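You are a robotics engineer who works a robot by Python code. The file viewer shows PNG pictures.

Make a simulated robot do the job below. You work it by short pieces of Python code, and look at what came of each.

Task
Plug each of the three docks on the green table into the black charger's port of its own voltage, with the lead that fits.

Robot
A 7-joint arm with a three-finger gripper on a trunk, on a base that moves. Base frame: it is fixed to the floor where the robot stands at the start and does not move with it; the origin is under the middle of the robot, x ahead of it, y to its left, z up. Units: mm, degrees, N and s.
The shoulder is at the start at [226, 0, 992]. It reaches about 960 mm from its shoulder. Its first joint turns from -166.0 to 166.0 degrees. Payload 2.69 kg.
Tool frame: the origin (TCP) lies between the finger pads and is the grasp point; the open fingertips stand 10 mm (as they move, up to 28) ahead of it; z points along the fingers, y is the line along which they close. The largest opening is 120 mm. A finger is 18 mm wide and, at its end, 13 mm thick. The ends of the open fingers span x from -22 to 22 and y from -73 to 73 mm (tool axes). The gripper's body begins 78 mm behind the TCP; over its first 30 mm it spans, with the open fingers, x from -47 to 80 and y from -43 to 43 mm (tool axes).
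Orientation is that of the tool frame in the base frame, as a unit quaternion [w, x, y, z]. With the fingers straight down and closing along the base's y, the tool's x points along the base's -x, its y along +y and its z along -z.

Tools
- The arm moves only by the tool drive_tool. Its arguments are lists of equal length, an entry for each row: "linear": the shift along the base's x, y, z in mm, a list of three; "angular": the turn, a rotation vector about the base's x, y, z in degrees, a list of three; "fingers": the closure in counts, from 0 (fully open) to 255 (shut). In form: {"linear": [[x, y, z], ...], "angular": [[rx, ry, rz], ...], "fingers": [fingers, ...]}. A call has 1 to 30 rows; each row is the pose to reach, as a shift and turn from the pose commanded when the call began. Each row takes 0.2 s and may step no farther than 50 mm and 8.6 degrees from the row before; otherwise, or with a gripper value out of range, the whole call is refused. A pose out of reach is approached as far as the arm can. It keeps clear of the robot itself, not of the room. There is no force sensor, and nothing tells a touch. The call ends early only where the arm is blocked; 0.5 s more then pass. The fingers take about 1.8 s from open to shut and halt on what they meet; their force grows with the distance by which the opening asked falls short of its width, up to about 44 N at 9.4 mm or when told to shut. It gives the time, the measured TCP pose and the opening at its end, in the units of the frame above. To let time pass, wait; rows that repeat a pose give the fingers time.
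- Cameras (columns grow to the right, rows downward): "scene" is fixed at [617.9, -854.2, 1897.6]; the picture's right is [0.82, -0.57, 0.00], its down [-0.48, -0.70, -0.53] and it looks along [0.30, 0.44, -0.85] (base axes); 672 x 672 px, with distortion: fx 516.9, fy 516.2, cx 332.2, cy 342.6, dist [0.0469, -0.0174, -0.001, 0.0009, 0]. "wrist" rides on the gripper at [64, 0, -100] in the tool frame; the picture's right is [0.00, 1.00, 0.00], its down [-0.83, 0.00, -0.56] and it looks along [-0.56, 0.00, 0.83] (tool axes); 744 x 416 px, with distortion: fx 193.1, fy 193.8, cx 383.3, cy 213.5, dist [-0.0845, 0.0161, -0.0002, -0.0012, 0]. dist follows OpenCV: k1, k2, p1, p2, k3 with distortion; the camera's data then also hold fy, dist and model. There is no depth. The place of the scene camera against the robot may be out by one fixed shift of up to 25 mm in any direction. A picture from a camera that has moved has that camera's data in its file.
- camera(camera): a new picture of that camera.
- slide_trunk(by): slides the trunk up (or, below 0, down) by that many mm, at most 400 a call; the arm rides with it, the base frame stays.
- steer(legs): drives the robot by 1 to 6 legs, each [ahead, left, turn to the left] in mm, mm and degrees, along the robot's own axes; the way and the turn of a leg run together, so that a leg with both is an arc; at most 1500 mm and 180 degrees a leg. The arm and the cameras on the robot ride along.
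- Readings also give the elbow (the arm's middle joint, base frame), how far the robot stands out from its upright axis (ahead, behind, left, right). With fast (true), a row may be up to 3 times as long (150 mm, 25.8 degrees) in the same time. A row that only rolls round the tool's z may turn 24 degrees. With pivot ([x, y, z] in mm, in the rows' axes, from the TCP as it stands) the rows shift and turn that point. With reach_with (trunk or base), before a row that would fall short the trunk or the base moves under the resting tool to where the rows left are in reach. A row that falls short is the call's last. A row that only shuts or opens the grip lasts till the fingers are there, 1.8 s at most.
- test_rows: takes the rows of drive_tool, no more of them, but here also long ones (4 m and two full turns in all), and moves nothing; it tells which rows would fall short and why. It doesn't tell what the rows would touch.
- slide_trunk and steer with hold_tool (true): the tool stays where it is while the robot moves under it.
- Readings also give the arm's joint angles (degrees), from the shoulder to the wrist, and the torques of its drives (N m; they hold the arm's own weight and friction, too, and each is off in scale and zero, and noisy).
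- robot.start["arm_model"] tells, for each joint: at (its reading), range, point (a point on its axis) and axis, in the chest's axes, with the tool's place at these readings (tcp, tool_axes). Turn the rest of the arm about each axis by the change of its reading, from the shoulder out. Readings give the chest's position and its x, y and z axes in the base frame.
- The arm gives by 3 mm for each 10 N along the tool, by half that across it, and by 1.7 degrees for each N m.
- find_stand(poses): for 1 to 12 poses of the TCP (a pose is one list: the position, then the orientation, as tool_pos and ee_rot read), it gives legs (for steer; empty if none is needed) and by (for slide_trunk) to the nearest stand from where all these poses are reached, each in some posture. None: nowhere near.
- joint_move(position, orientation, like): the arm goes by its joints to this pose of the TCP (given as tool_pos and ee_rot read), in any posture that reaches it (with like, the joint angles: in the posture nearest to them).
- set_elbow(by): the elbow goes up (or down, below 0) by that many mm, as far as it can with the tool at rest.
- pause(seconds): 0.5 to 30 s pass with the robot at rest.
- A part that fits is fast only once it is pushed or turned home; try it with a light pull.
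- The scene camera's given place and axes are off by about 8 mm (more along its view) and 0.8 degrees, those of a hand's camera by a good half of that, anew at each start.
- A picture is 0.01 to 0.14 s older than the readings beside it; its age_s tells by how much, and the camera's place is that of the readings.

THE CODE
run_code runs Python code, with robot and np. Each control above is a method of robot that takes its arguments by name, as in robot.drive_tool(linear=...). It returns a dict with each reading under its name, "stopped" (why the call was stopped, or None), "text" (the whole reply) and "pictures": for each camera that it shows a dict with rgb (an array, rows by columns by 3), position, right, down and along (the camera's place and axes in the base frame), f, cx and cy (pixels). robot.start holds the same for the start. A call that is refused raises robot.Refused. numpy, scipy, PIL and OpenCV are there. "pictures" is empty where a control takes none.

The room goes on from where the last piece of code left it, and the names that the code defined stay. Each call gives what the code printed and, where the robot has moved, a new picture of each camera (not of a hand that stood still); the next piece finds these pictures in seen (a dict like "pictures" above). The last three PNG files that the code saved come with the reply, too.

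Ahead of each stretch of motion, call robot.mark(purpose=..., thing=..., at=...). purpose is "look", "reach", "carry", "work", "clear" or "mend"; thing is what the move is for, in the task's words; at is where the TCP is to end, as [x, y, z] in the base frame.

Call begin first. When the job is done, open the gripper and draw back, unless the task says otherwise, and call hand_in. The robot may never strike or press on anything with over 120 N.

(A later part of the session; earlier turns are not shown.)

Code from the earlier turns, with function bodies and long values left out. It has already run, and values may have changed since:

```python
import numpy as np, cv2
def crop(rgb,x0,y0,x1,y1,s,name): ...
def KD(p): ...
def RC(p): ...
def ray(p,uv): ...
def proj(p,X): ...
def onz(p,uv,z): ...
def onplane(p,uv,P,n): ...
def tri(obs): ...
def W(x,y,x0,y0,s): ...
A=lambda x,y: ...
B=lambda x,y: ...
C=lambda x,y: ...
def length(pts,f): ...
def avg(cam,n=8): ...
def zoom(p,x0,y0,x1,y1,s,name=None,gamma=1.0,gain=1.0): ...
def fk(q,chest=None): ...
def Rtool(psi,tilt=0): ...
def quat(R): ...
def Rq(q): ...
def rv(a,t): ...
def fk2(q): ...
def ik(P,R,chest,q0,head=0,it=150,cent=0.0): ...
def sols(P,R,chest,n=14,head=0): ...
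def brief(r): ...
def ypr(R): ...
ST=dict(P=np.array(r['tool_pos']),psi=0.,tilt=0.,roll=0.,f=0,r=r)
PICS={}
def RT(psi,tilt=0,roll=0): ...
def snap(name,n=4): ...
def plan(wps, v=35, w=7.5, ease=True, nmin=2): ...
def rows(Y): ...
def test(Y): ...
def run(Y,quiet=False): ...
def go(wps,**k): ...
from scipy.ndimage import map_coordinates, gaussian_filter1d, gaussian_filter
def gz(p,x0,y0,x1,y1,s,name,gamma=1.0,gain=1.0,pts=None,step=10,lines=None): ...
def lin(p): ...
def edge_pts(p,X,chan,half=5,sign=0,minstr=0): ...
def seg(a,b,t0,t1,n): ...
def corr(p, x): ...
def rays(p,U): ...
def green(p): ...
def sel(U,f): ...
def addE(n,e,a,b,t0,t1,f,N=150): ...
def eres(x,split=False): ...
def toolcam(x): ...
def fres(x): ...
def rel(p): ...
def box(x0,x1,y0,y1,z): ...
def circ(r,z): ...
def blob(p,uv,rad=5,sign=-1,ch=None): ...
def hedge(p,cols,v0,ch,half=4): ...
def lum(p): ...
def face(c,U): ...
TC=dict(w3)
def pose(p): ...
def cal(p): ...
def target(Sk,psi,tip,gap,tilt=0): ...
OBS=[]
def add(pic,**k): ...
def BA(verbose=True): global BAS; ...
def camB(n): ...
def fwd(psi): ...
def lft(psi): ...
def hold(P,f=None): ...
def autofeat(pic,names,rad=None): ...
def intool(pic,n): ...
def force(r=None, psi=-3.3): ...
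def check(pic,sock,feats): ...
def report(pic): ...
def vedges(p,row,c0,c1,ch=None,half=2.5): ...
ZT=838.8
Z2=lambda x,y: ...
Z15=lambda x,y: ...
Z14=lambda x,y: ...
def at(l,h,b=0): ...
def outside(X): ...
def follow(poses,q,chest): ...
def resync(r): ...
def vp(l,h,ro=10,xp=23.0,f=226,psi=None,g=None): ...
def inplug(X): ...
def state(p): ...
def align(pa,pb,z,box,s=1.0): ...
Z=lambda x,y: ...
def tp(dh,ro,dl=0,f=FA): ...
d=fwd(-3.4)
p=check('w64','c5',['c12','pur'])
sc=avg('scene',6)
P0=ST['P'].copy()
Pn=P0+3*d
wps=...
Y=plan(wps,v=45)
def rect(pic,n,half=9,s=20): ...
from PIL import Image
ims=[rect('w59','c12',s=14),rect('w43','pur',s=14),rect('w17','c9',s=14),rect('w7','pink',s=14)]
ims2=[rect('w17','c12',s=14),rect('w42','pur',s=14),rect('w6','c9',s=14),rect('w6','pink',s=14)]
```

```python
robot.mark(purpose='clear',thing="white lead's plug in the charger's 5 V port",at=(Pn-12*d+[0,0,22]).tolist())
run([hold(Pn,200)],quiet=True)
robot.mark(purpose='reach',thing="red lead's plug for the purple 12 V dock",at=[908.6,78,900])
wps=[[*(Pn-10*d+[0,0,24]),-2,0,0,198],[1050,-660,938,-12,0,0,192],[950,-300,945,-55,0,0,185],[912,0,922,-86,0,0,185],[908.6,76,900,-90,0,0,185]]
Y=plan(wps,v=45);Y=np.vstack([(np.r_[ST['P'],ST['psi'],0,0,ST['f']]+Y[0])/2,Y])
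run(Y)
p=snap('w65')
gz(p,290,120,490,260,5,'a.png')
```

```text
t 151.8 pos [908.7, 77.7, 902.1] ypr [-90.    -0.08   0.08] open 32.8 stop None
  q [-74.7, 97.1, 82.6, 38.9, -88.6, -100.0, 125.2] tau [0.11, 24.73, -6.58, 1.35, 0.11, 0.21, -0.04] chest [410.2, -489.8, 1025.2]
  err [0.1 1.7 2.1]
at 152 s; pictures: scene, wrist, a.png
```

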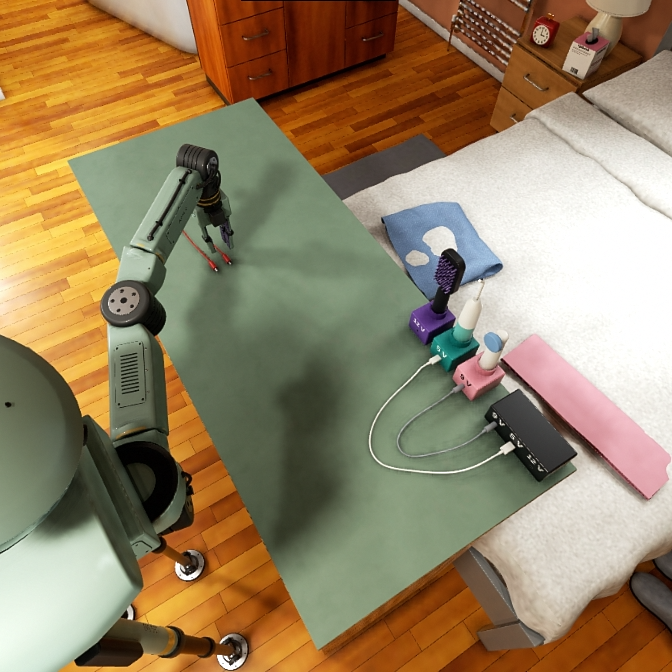

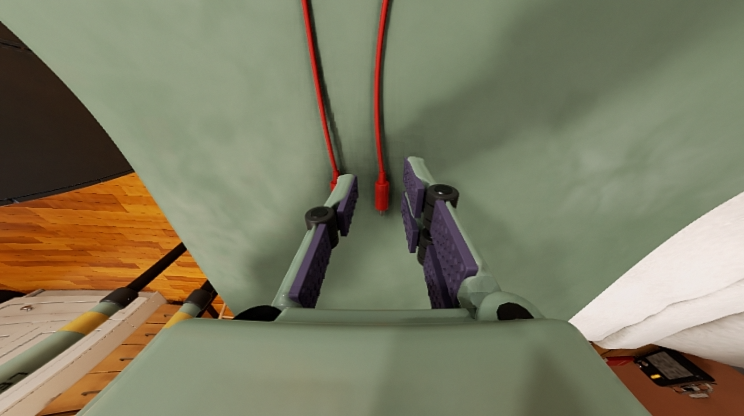

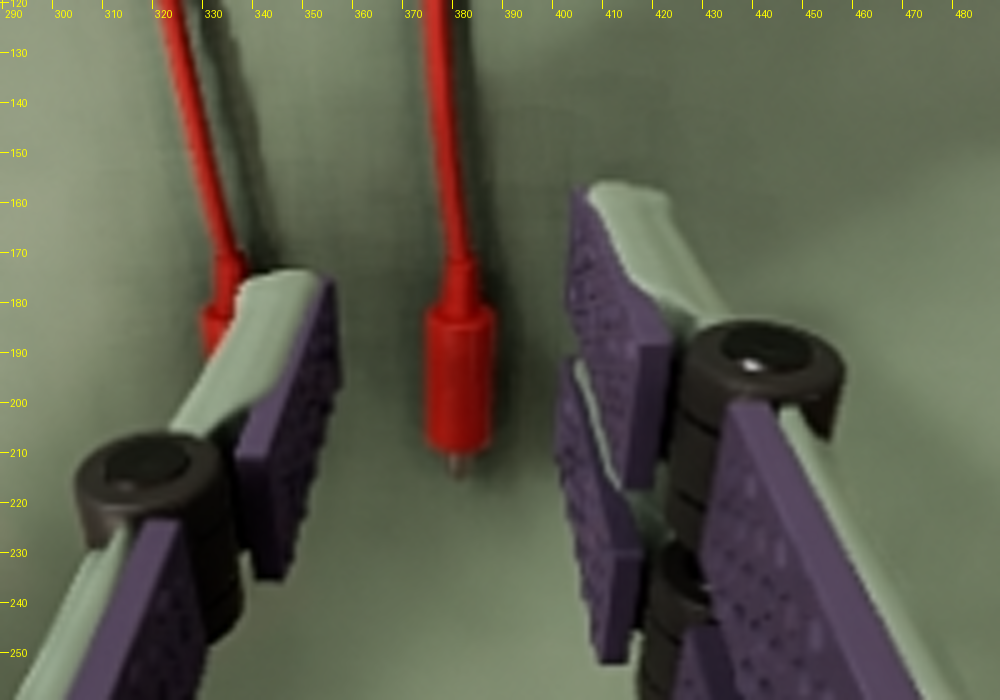

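```python
p=PICS['w65'];c=cal(p)
rgb=p['rgb'].astype(float);red=rgb[...,0]-rgb[...,1]
def edges(red,v,u0,u1,lev=None):
    u=np.arange(u0,u1,.05);a=map_coordinates(red,[np.full_like(u,v),u],order=1);lev=lev or (a.max()+min(a[0],a[-1]))/2
    k=np.where(a>lev)[0];return u[k[0]],u[k[-1]]
pts=[]
for v in range(174,215,2):
    l,r=edges(red,v,368,395);A=onz(c,[(l+r)/2,v],ZT+6).ravel();wd=np.linalg.norm(onz(c,[l,v],ZT+6)-onz(c,[r,v],ZT+6))
    print(v,round(l,2),round(r,2),A.round(2),round(wd,1))
print('front top',onz(c,[381.2,210],ZT+12),'rear top',onz(c,[381.5,184],ZT+12),'tip',onz(c,[381.2,215],ZT+8.5))
gz(p,360,165,405,225,16,'a.png',step=5)
```

```text
174 378.55 384.5 [909.95  75.19 844.8 ] 5.2
176 378.3 384.55 [909.87  73.32 844.8 ] 5.5
178 377.95 384.75 [909.81  71.43 844.8 ] 6.0
180 377.15 385.35 [909.73  69.52 844.8 ] 7.3
182 375.35 387.45 [909.87  67.58 844.8 ] 10.8
184 374.8 387.95 [909.86  65.63 844.8 ] 11.8
186 374.75 387.65 [909.71  63.64 844.8 ] 11.7
188 374.8 387.45 [909.65  61.64 844.8 ] 11.5
190 374.8 387.35 [909.61  59.61 844.8 ] 11.5
192 374.8 387.25 [909.57  57.56 844.8 ] 11.5
194 374.8 387.2 [909.55  55.48 844.8 ] 11.5
196 374.8 387.15 [909.53  53.37 844.8 ] 11.5
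198 374.8 387.15 [909.54  51.24 844.8 ] 11.6
200 374.8 387.05 [909.5   49.08 844.8 ] 11.6
202 374.85 386.95 [909.48  46.89 844.8 ] 11.5
204 374.85 387.0 [909.51  44.68 844.8 ] 11.7
206 374.9 386.8 [909.44  42.43 844.8 ] 11.5
208 375.45 386.4 [909.52  40.15 844.8 ] 10.6
210 377.1 385.25 [909.77  37.85 844.8 ] 8.0
212 378.4 384.3 [909.95  35.51 844.8 ] 5.8
214 379.0 383.9 [910.06  33.14 844.8 ] 4.9
front top [909.81  41.73 850.8 ] rear top [909.98  68.46 850.8 ] tip [909.82  33.65 847.3 ]
at 152 s; pictures: a.png
```

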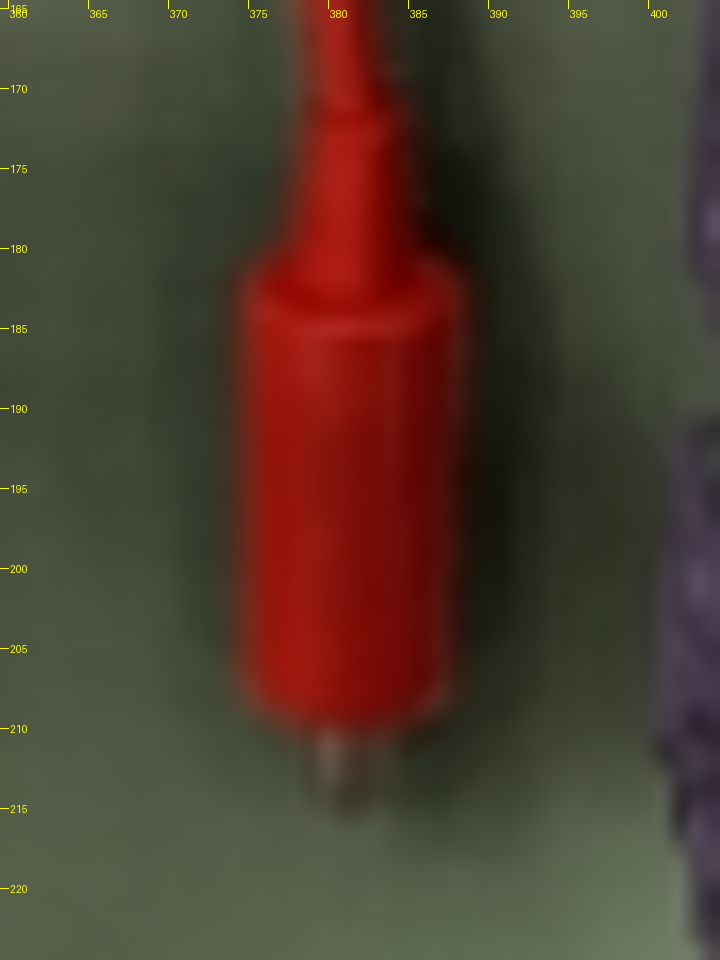

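```python
robot.mark(purpose='reach',thing="red lead's plug for the purple 12 V dock",at=[909.7,63.8,867.5])
go([[909.6,65.5,884,-90.4,0,0,194],[909.7,63.8,867.5,-90.5,0,0,198]],v=14)
p=snap('w66');c=cal(p)
rgb=p['rgb'].astype(float);red=rgb[...,0]-rgb[...,1]
for v in range(186,224,4):
    l,r=edges(red,v,366,394);A=onz(c,[(l+r)/2,v],ZT+6).ravel();wd=np.linalg.norm(onz(c,[l,v],ZT+6)-onz(c,[r,v],ZT+6))
    print(v,round(l,2),round(r,2),A.round(2),round(wd,1))
gz(p,340,160,420,240,12,'a.png',step=5)
```

```text
t 153.5 pos [910.3, 64.1, 868.9] ypr [-90.49  -0.41   0.08] open 26.8 stop None
  q [-78.3, 95.1, 85.0, 47.7, -90.2, -96.9, 120.6] tau [0.31, 22.11, -7.45, 1.0, -0.09, 0.1, -0.05] chest [409.7, -489.9, 1024.0]
  err [0.6 0.3 1.4]
186 370.75 387.5 [909.96  64.98 844.8 ] 12.0
190 371.0 386.3 [909.58  61.8  844.8 ] 11.1
194 371.35 386.2 [909.63  58.54 844.8 ] 10.9
198 371.55 386.4 [909.74  55.2  844.8 ] 11.0
202 371.55 386.7 [909.82  51.78 844.8 ] 11.4
206 371.7 386.7 [909.84  48.26 844.8 ] 11.4
210 371.7 386.65 [909.78  44.65 844.8 ] 11.6
214 372.2 386.25 [909.78  40.94 844.8 ] 11.0
218 375.55 383.65 [910.04  37.12 844.8 ] 6.4
222 376.8 382.45 [910.02  33.2  844.8 ] 4.6
at 154 s; pictures: scene, wrist, a.png
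```

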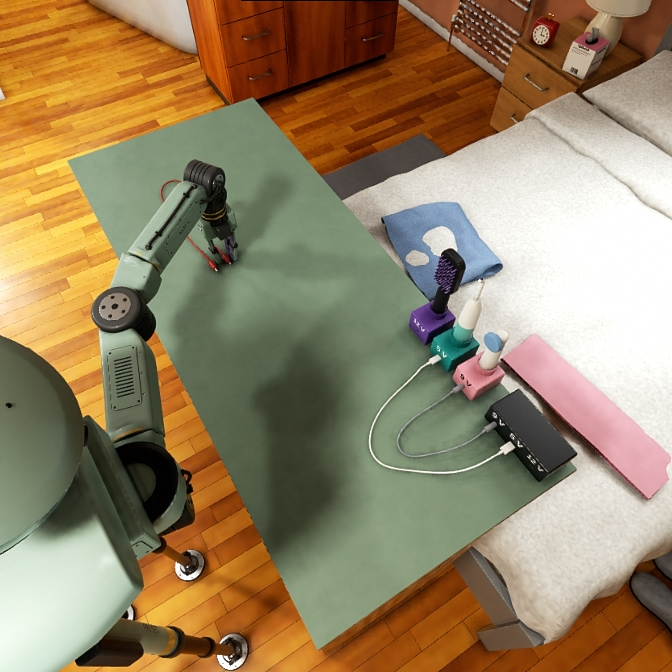

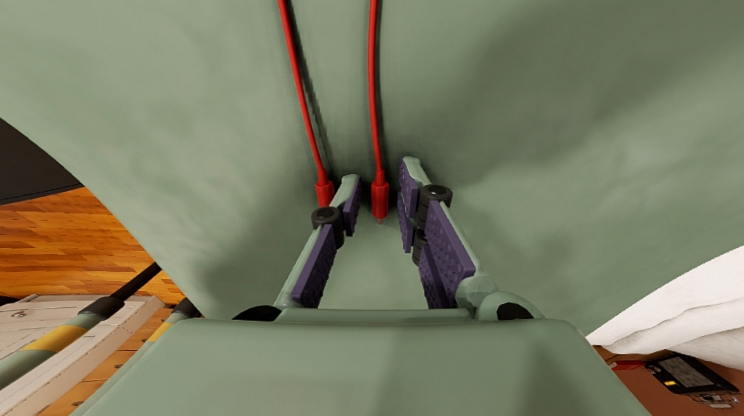

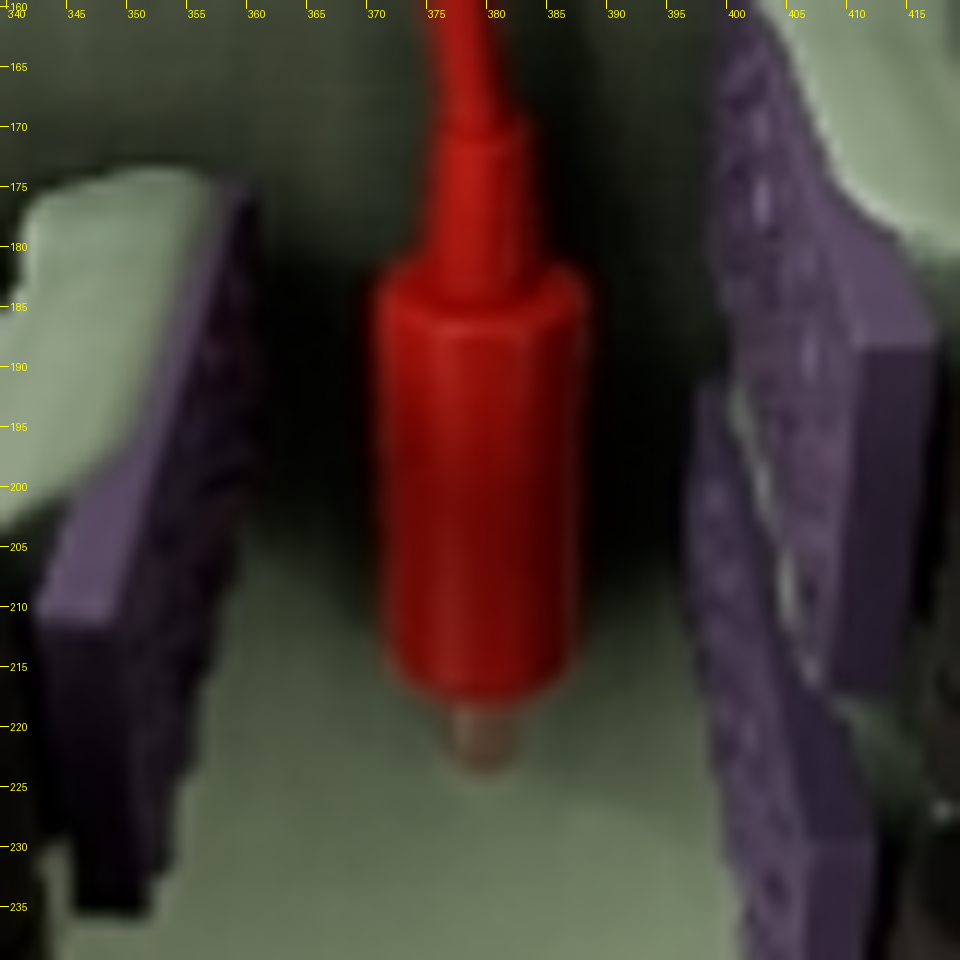

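```python
print('front top',onz(c,[379.3,218],ZT+12),'rear top',onz(c,[379.3,186.5],ZT+12))
run([[909.7,64.6,867.0,-90.5,0,0,198+21],[909.7,64.6,867.0,-90.5,0,0,240],[909.7,64.6,867.0,-90.5,0,0,240]])
p=snap('w67');c=cal(p)
rgb=p['rgb'].astype(float);red=rgb[...,0]-rgb[...,1]
gz(p,340,160,420,240,12,'a.png',step=5,gamma=.8)
```

```text
front top [909.91  41.33 850.8 ] rear top [910.18  67.49 850.8 ]
t 155.0 pos [911.2, 65.1, 866.5] ypr [-90.49  -0.08   0.08] open 12.2 stop None
  q [-78.1, 95.0, 84.9, 47.2, -90.2, -97.0, 120.9] tau [0.56, 22.27, -7.08, 0.66, 0.01, -0.11, 0.0] chest [409.7, -489.9, 1024.0]
  err [ 1.5  0.5 -0.5]
at 155 s; pictures: scene, wrist, a.png
```

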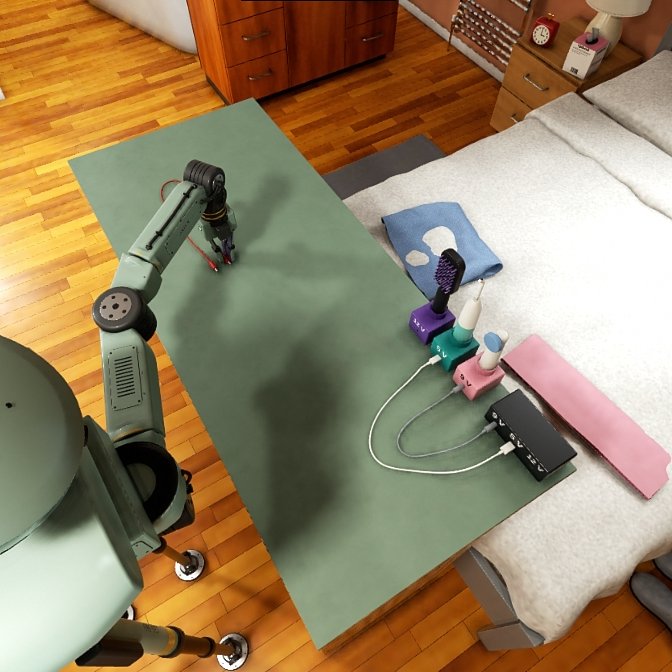

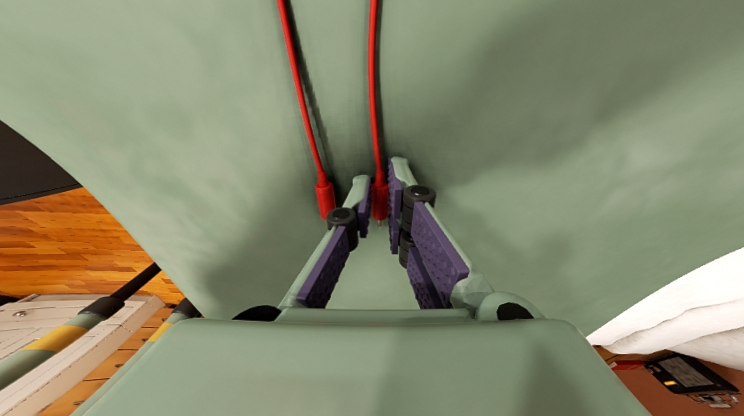

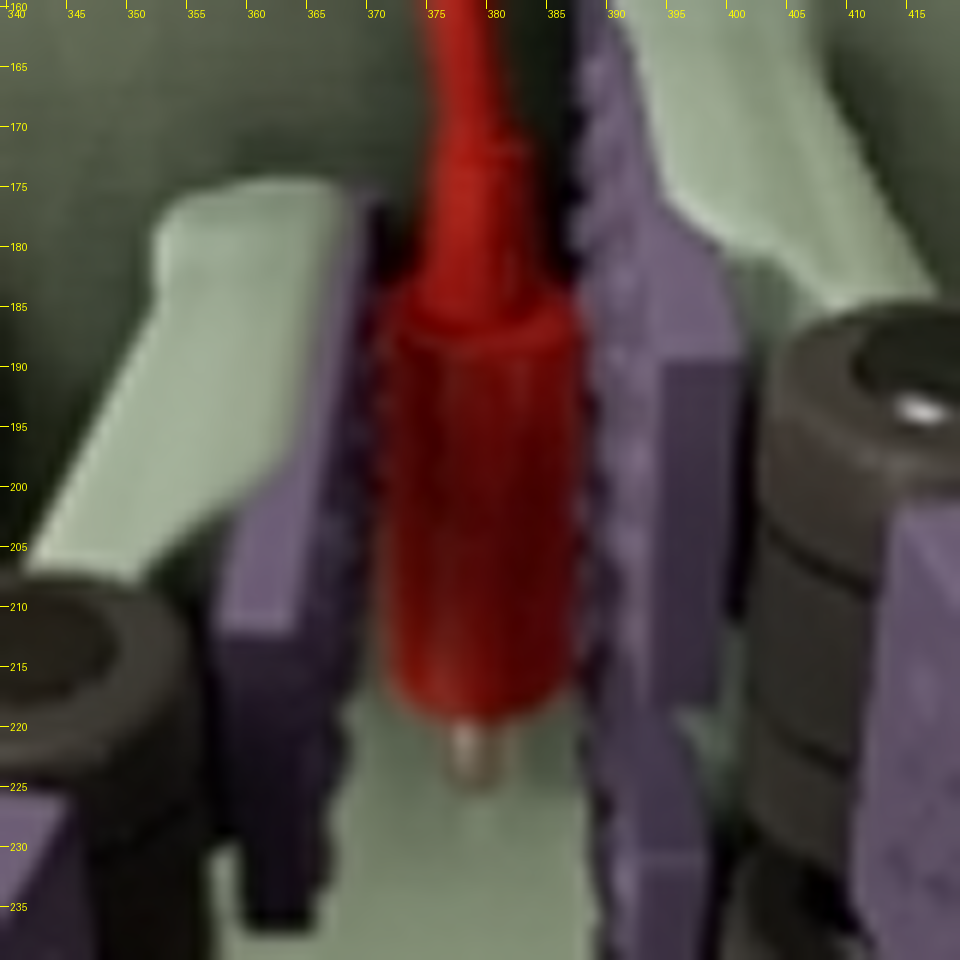

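```python
ZA=22.2
rel=rgb[...,0]/(rgb[...,1]+rgb[...,2]+20)
rel=gaussian_filter(rel,.4)
pts=[]
for v in range(174,219,3):
    l,r=edges(rel,v,368,391);A=onz(TC,[(l+r)/2,v],ZA).ravel();wd=np.linalg.norm(onz(TC,[l,v],ZA)-onz(TC,[r,v],ZA))
    print(v,round(l,2),round(r,2),A.round(2),round(wd,1))
print('shoulder',onz(TC,[379,219.8],ZA-6),'rear',onz(TC,[379.5,188],ZA-6),'tip',onz(TC,[379,225.8],ZA-2.75))
gz(PICS['w18'],340,160,420,240,12,'b.png',step=5,gamma=.8)
Sk=BAS['X']['pur']
T=target(Sk,-2.6,[-33,-1.0,ZA],28);print(T)
wps=[[911,50,892,-90,0,0,240],[945,-160,905,-78,0,0,240],[1020,-350,905,-42,0,0,240],[1080,-402,895,-10,0,0,240],[*T[:2],T[2]+1,-2.6,0,0,240]]
Y=plan(wps,v=35);print(len(Y));test(Y)
```

```text
174 376.1 383.55 [11.64 -0.19 22.2 ] 5.1
177 375.9 383.2 [ 9.45 -0.38 22.2 ] 5.0
180 374.95 383.3 [ 7.21 -0.67 22.2 ] 5.8
183 373.15 384.9 [ 4.94 -0.75 22.2 ] 8.2
186 372.8 386.35 [ 2.63 -0.36 22.2 ] 9.6
189 372.7 387.15 [ 0.28 -0.11 22.2 ] 10.3
192 372.7 386.85 [-2.12 -0.22 22.2 ] 10.2
195 372.4 386.95 [-4.57 -0.29 22.2 ] 10.6
198 372.3 386.9 [-7.06 -0.35 22.2 ] 10.7
201 372.0 386.55 [-9.6  -0.59 22.2 ] 10.8
204 372.2 386.9 [-12.19  -0.38  22.2 ] 11.0
207 372.3 386.75 [-14.83  -0.4   22.2 ] 10.9
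210 372.45 386.4 [-17.53  -0.48  22.2 ] 10.7
213 372.75 386.25 [-20.28  -0.42  22.2 ] 10.4
216 373.1 385.9 [-23.09  -0.43  22.2 ] 10.0
shoulder [-22.39  -0.72  16.2 ] rear [ 4.06 -0.34 16.2 ] tip [-30.58  -0.79  19.45]
[1109.   -406.19  884.78]
20
every row is in reach
at 155 s; pictures: scene, wrist, b.png
```

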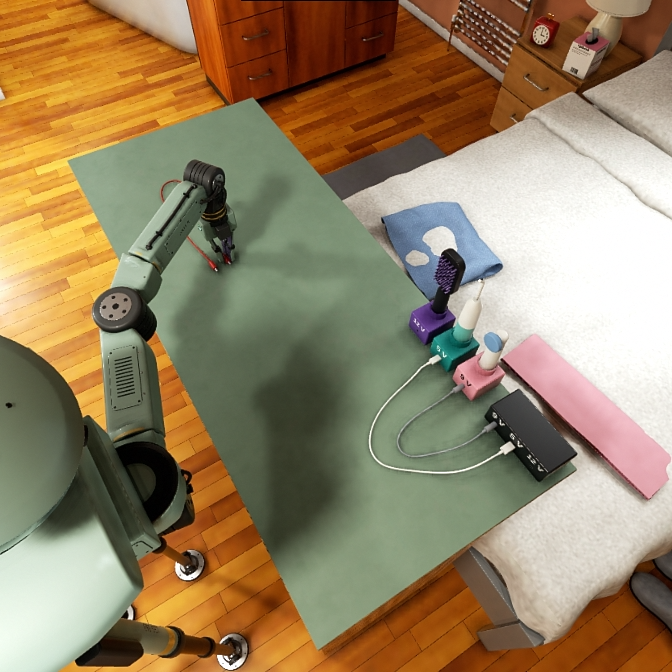

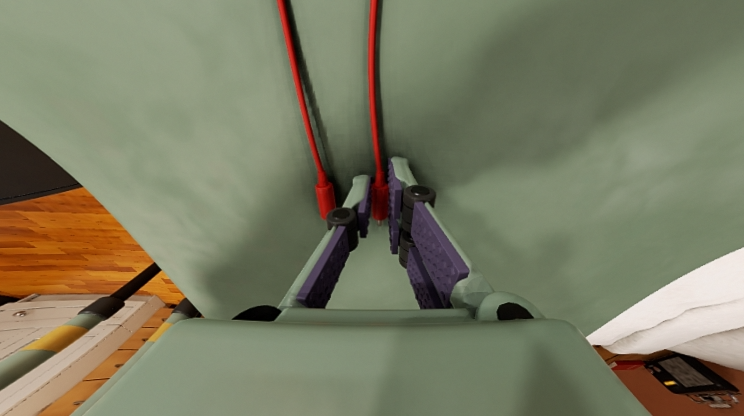

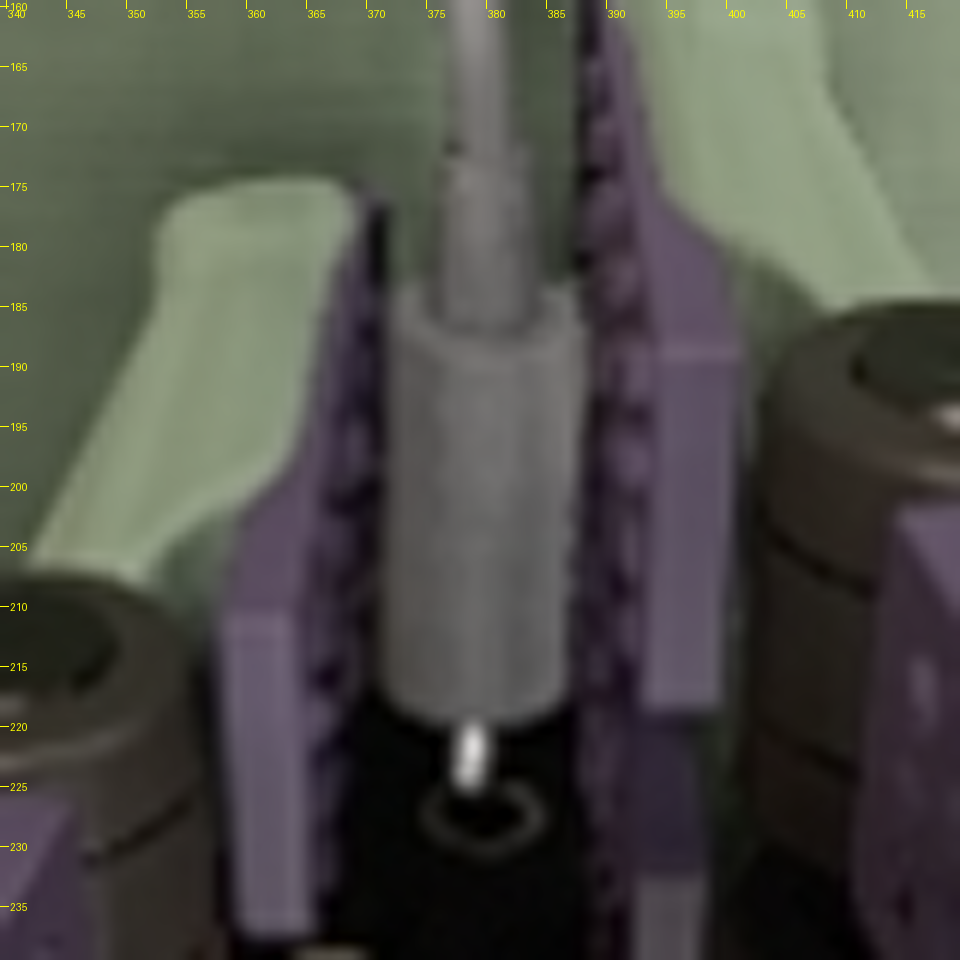

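```python
TIP=[-30.6,-0.65,ZA]
T=target(Sk,-2.9,TIP,25);print(T)
robot.mark(purpose='carry',thing="red lead's plug to the purple 12 V dock",at=T.tolist())
wps=[[911,50,892,-90,0,0,240],[945,-160,905,-78,0,0,240],[1020,-350,905,-42,0,0,240],[1082,-402,893,-10,0,0,240],[*T,-2.9,0,0,240]]
Y=plan(wps,v=33);run(Y)
p=check('w68','pur',['pur'])
gz(p,320,170,440,290,8,'a.png',gamma=.8,pts=proj(camB('w68'),Sk))
sc=avg('scene',4)
gz(sc,370,220,520,400,5,'b.png')
```

```text
[1114.4  -406.49  884.78]
t 159.8 pos [1115.0, -408.3, 883.9] ypr [-2.75 -0.11 -0.23] open 12.4 stop None
  q [-45.4, 100.8, 89.5, 73.5, -100.4, -93.5, -26.0] tau [1.21, 20.84, -9.67, -0.36, 0.06, 0.11, -0.01] chest [409.4, -488.8, 1024.8]
  err [ 0.6  -1.81 -0.88]
w68 socket in tool [-54.79   0.02  22.09] force [0.5 0. ] lag -0.73
at 160 s; pictures: scene, wrist, a.png, b.png
```

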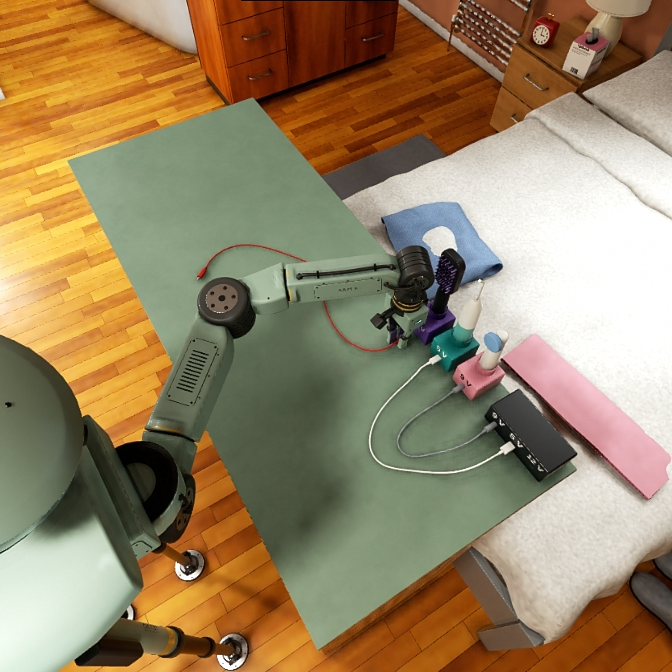

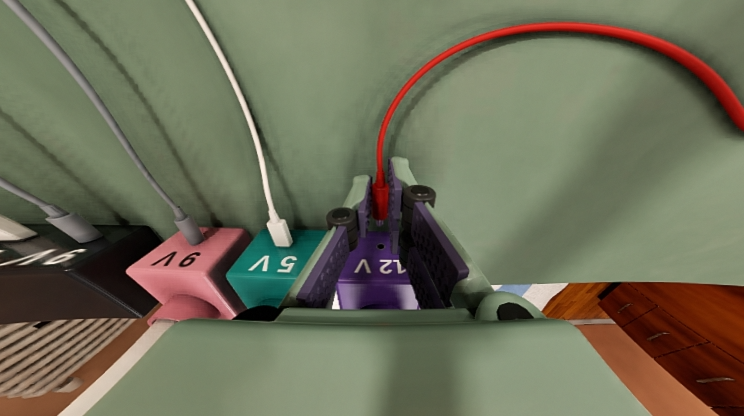

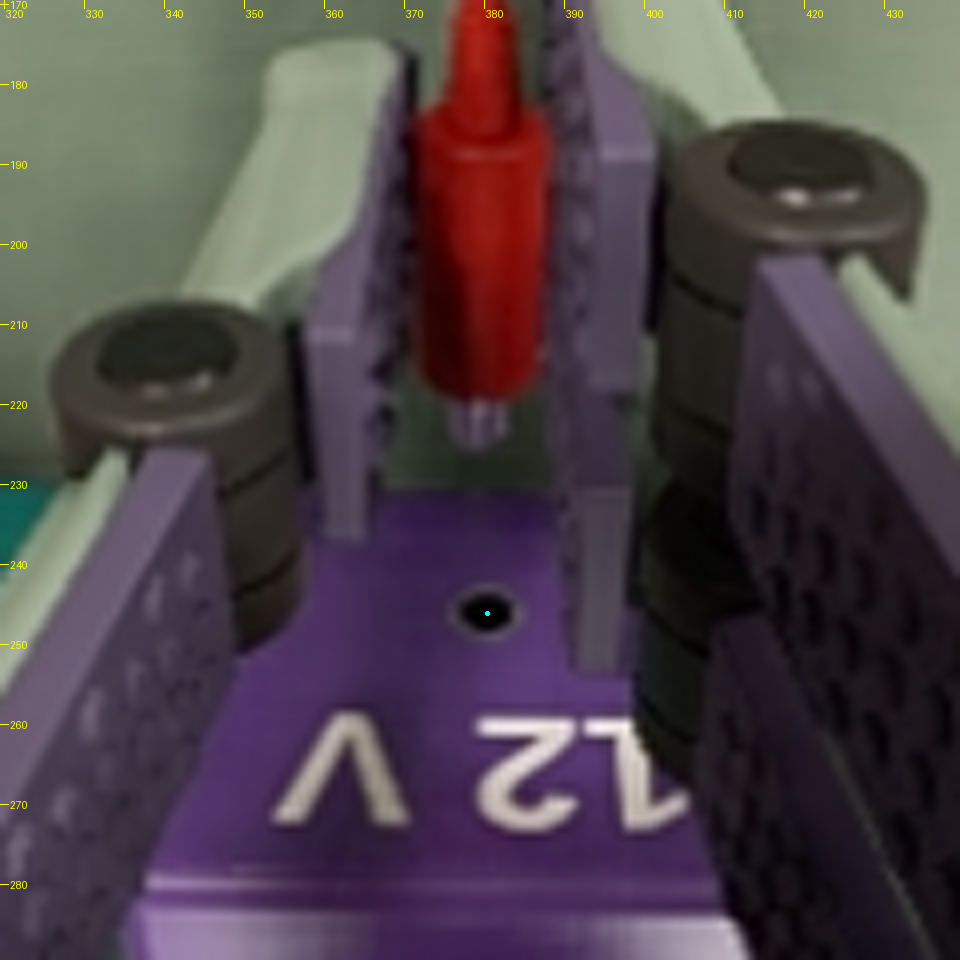

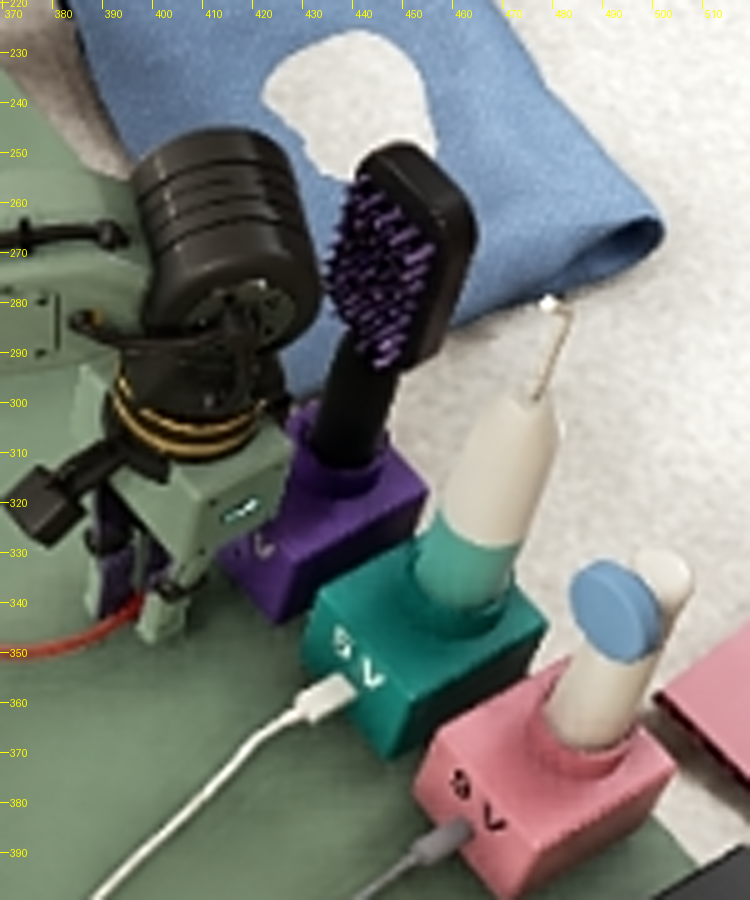

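```python
cs=cal(sc) if False else sc
def sp(X): return proj(sc,np.atleast_2d(np.array(X,float)))
print('sockets in scene',{n:sp(BAS['X'][n]).round(1).tolist() for n in BAS['X']})
r=ST['r'];Pt=np.array(r['tool_pos']);R=RT(-2.75)
box=[Pt+R@np.array([x,y,z]) for x,y,z in [(-47,-43,-78),(-47,-43,-108),(-47,43,-78),(-47,43,-108),(-47,-43,-150),(47,-43,-150),(47,-43,-78),(0,0,-290)]]
gz(sc,385,235,480,350,9,'a.png',gamma=.7,pts=sp(box),step=5)
```

```text
sockets in scene {'c12': [[529.0, 465.1]], 'c5': [[511.2, 443.5]], 'c9': [[494.0, 422.8]], 'pink': [[462.5, 384.9]], 'pur': [[417.6, 330.3]], 'teal': [[439.3, 356.7]]}
at 160 s; pictures: a.png
```

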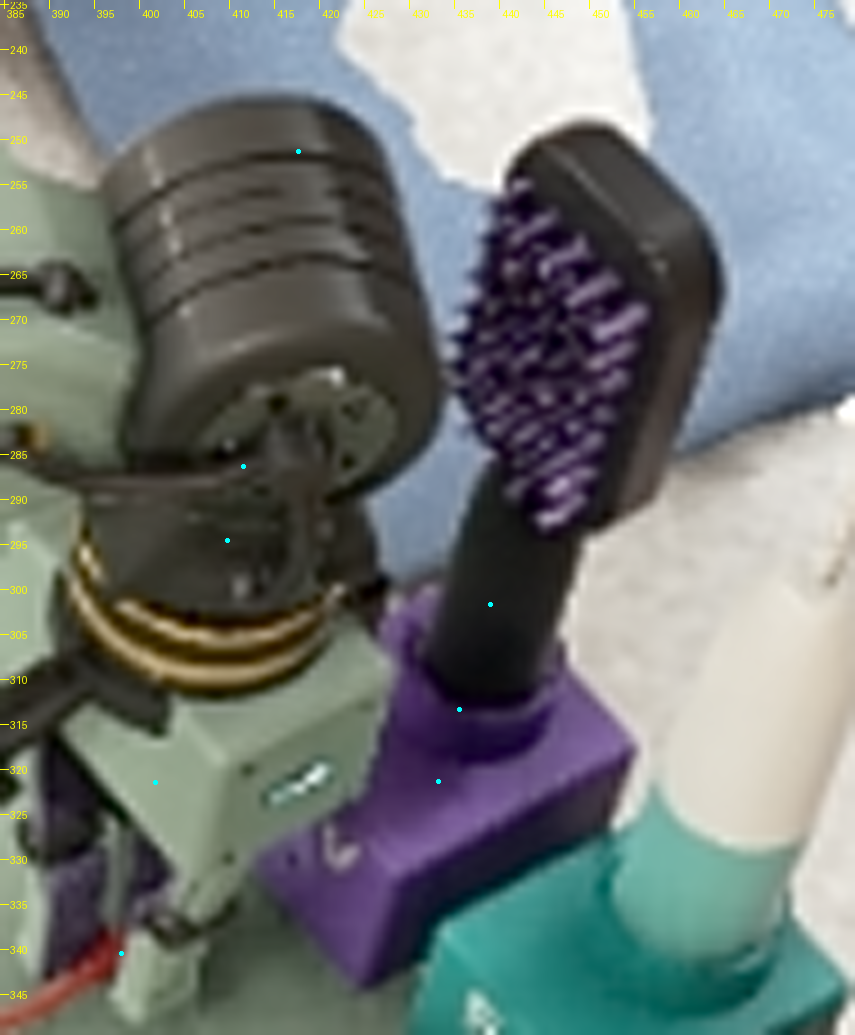

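```python
n=lft(-3.4)
def face(X): return np.round([(X-Sk)@d,(X-Sk)@n,X[2]],1)
off=sp(Sk)[0]-np.array([417.0,330.0])
for nm,uv,yo in [('tips centre',(443.3,273),0),('top mid',(447,261.5),0),('bottom mid',(440,285),0),('handle base',(439,306),0),('dock front top near',(429,331.5),-35),('dock back top near',(455,317.5),-35),('dock front bottom near',(424.5,344.5),-35),('head top centre',(455,257),0)]:
    print(nm,face(onplane(sc,np.array(uv)+off,Sk+yo*n,n).ravel()))
for nm,uv,yo in [('j6 cap centre',(419,282),-50),('box front top near',(428,308),-43),('box front bottom near',(424,323),-43),('box rear top near',(409,316),-43),('plug thing',(427,299.5),0)]:
    print(nm,face(onplane(sc,np.array(uv)+off,Sk+yo*n,n).ravel()))
print('tcp',face(Pt))
q=r['joint angles'];pp,RR,pts_,axs=fk2(q);print([face(x) for x in pts_[4:]])
```

```text
tips centre [  34.3    0.  1053. ]
top mid [  35.4    0.  1088.7]
bottom mid [  34.9    0.  1012.4]
handle base [ 51.9   0.  923.1]
dock front top near [  1.7 -35.  900.6]
dock back top near [ 76.5 -35.  901.2]
dock front bottom near [ -0.6 -35.  845.6]
head top centre [  55.3    0.  1090.6]
j6 cap centre [ -82.1  -50.  1152.4]
box front top near [ -31.8  -43.  1026.7]
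box front bottom near [-31.5 -43.  971.1]
box rear top near [ -80.9  -43.  1034.2]
plug thing [  6.6  -0.  979.8]
tcp [-54.9  -1.6 883.9]
[array([-714.4,  571.5,   81.1]), array([-493. ,  467.9,   96.2]), array([-493.2,  467.8,   26.2])]
at 160 s; pictures: none, as the robot has not moved
```

```python
C=BAS['C']['w68'];dev=C[2]-ST['P'];print('BA pose - commanded',dev.round(2),ypr(C[3]))
TIP=[-30.6,-0.75,ZA]
T=target(BAS['X']['pur'],-2.7,TIP,2.8)-0.7*dev*[0,1,1]
print(T)
robot.mark(purpose='carry',thing="red lead's plug to the purple 12 V dock",at=T.tolist())
go([[*T,-2.7,0,0,240]],v=9)
p=check('w69','pur',['pur'])
gz(p,355,180,405,245,15,'a.png',gamma=.8,pts=proj(camB('w69'),BAS['X']['pur']),step=5)
```

```text
BA pose - commanded [ 0.69 -0.75  0.  ] [-2.8  -0.08 -0.24]
[1136.44 -407.14  884.82]
t 160.9 pos [1137.3, -408.3, 885.2] ypr [-2.98 -0.    0.  ] open 12.4 stop None
  q [-41.4, 100.2, 89.8, 66.5, -99.4, -94.3, -22.8] tau [0.54, 21.32, -9.53, -0.49, 0.13, 0.15, -0.05] chest [409.4, -488.8, 1024.8]
  err [ 0.86 -1.16  0.38]
w69 socket in tool [-33.06   1.02  22.58] force [0.7 0.2] lag -0.58
at 161 s; pictures: scene, wrist, a.png
```

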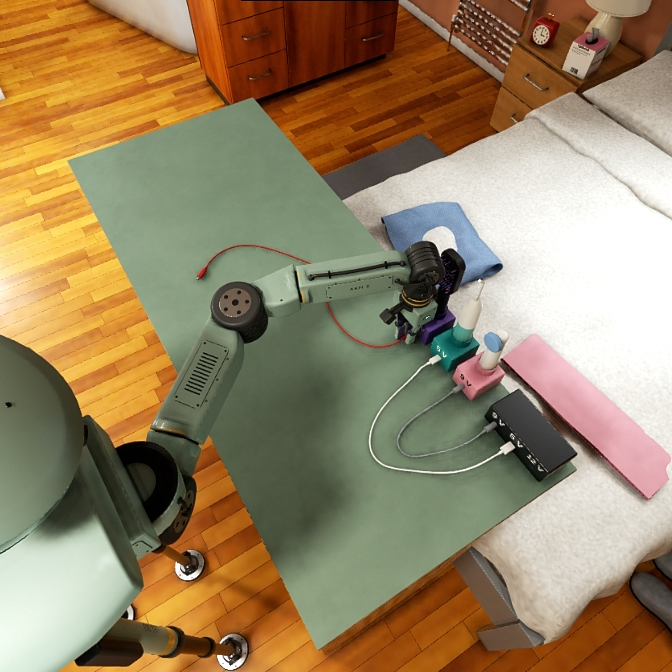

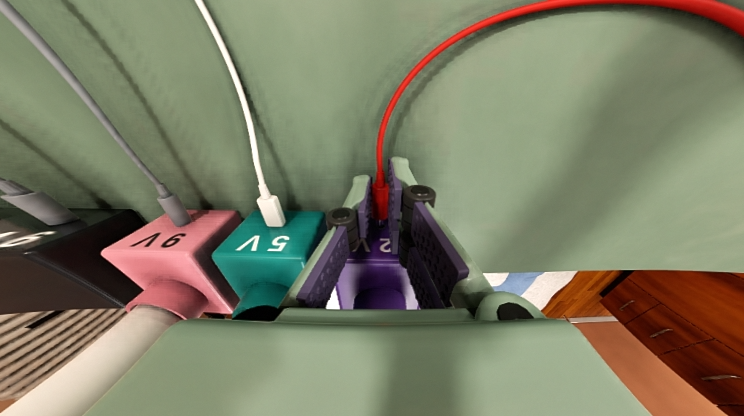

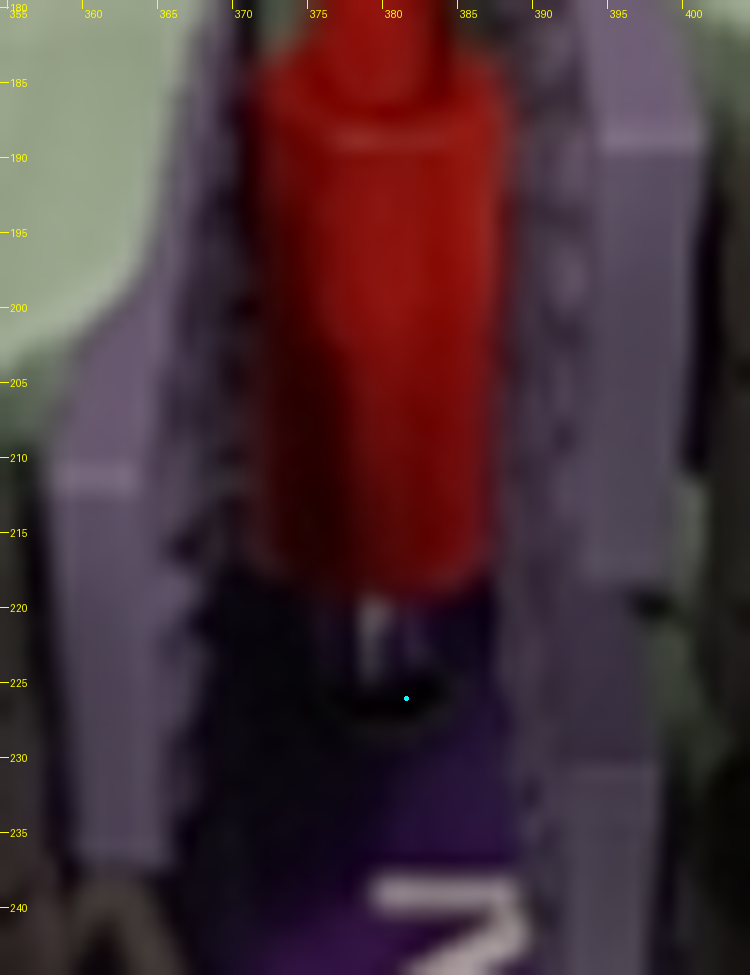

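```python
pa=avg('wrist',10)
gz(pa,362,208,398,260,18,'a.png',gamma=.45,gain=1.5,step=2)
OBS[:]=[o for o in OBS if o[0]!='w69']
# label match between w68 and w69 on the dock's face
def facepatch(p,c,dy,dz,Y0,Z0):
    Q=BAS['X']['pur']+(Y0+dy)[...,None]*lft(-3.4)+(Z0+dz)[...,None]*np.array([0,0,1.]);U=proj(c,Q.reshape(-1,3))
    return map_coordinates(lum(p),[U[:,1],U[:,0]],order=3).reshape(Y0.shape)
Y0,Z0=np.meshgrid(np.arange(-9,5,.25),np.arange(11,29,.25))
c68=camB('w68');c69=cal(PICS['w69'])
A=facepatch(PICS['w68'],c68,0,0,Y0,Z0);A=A-A.mean()
def cst(s):
    B=facepatch(pa,c69,s[0],s[1],Y0,Z0);B=B-B.mean();return -(A*B).sum()/np.sqrt((A*A).sum()*(B*B).sum())
from scipy.optimize import minimize
s0=min([(a,b) for a in np.arange(-3,3.1,.5) for b in np.arange(-3,3.1,.5)],key=cst);s=minimize(cst,s0,method='Nelder-Mead').x
print(s,cst(s));uv=proj(c69,BAS['X']['pur']+s[0]*lft(-3.4)+[0,0,s[1]])[0];print('socket by label',uv)
add('w69',pur=uv);BA(False);print(intool('w69','pur'))
```

```text
[-0.01 -0.36] -0.9135564686228752
socket by label [380.4  225.69]
[-32.69   0.05  22.5 ]
at 161 s; pictures: a.png
```

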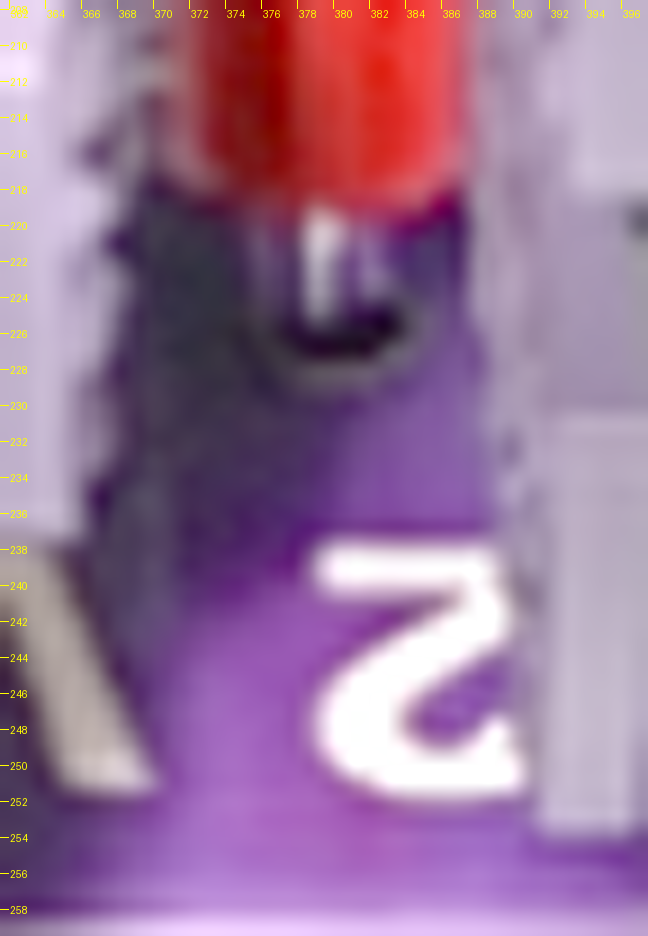

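```python
P1=ST['P']+0.8*lft(-3.4)+[0,0,-.2]
robot.mark(purpose='work',thing="red lead's plug into the purple 12 V dock",at=(P1+15*d).tolist())
run([hold(P1+0.6*d),hold(P1+2.5*d),hold(P1+4.5*d),hold(P1+6.5*d)])
def chk_pur(name):
    global c69
    pa=avg('wrist',4);snap(name);c69=cal(PICS[name])
    def cst(s):
        B=facepatch(pa,c69,s[0],s[1],Y0,Z0);B=B-B.mean();return -(A*B).sum()/np.sqrt((A*A).sum()*(B*B).sum())
    s0=min([(a,b) for a in np.arange(-3,3.1,.5) for b in np.arange(-3,3.1,.5)],key=cst);s=minimize(cst,s0,method='Nelder-Mead').x
    uv=proj(c69,BAS['X']['pur']+s[0]*lft(-3.4)+[0,0,s[1]])[0];add(name,pur=uv);BA(False)
    print(name,'match',round(cst(s),2),uv.round(1),'socket in tool',intool(name,'pur'),'force',force(),'lag',((ST['P']-BAS['C'][name][2])@d).round(2))
    gz(pa,350,175,410,260,11,'a.png',gamma=.5,gain=1.3,step=5)
chk_pur('w70')
```

```text
t 162.0 pos [1142.2, -408.0, 885.5] ypr [-3.09 -0.22 -0.24] open 12.4 stop None
  q [-40.4, 100.0, 89.9, 64.4, -99.2, -94.7, -21.6] tau [0.36, 22.22, -10.26, -2.34, 1.0, 1.18, -0.07] chest [409.1, -488.9, 1024.8]
  err [-0.78 -1.27  0.88]
w70 match -0.9 [379.3 220.8] socket in tool [-27.61  -0.89  22.33] force [5.7 2. ] lag 0.52
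at 162 s; pictures: scene, wrist, a.png
```

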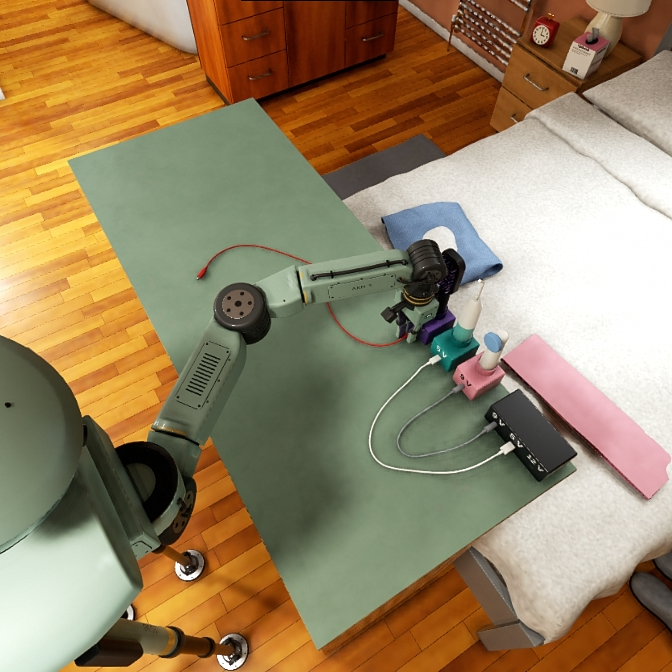

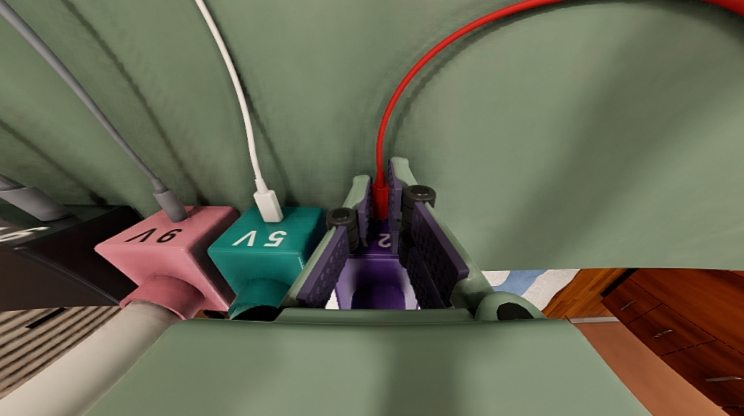

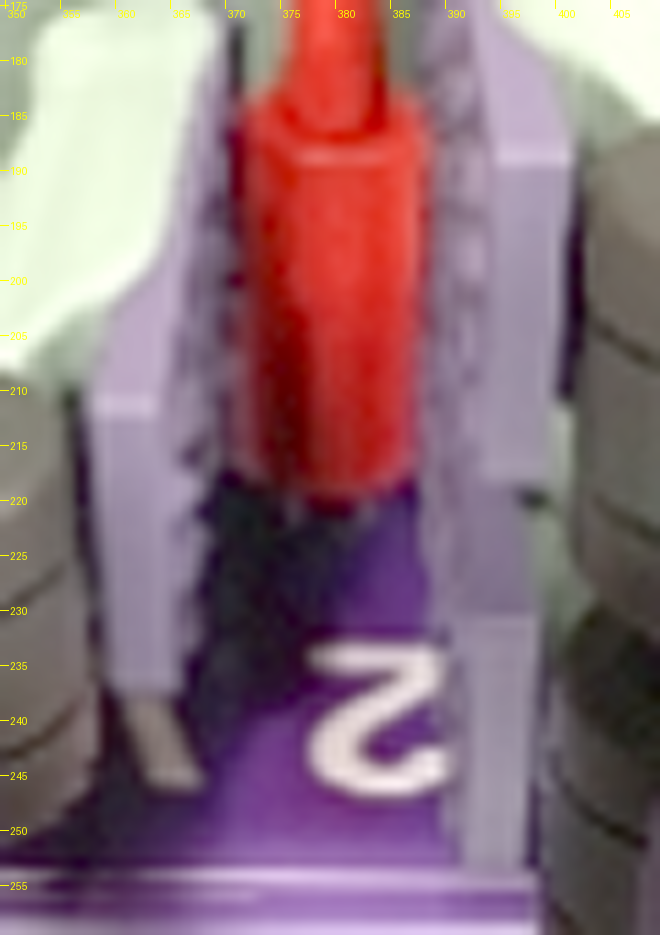

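```python
go([hold(ST['P']+9.5*d)],v=3.2)
chk_pur('w71')
```

```text
t 162.9 pos [1148.0, -408.2, 884.0] ypr [-2.98 -0.57 -0.13] open 12.4 stop None
  q [-38.9, 99.7, 90.0, 61.7, -98.9, -95.2, -20.5] tau [0.69, 23.53, -10.36, -3.0, 2.04, 3.8, -0.09] chest [408.9, -490.1, 1024.9]
  err [-4.46 -0.91 -0.62]
w71 match -0.91 [379.5 214.8] socket in tool [-21.81  -0.76  22.3 ] force [16.6  2.4] lag 4.04
at 163 s; pictures: scene, wrist, a.png
```

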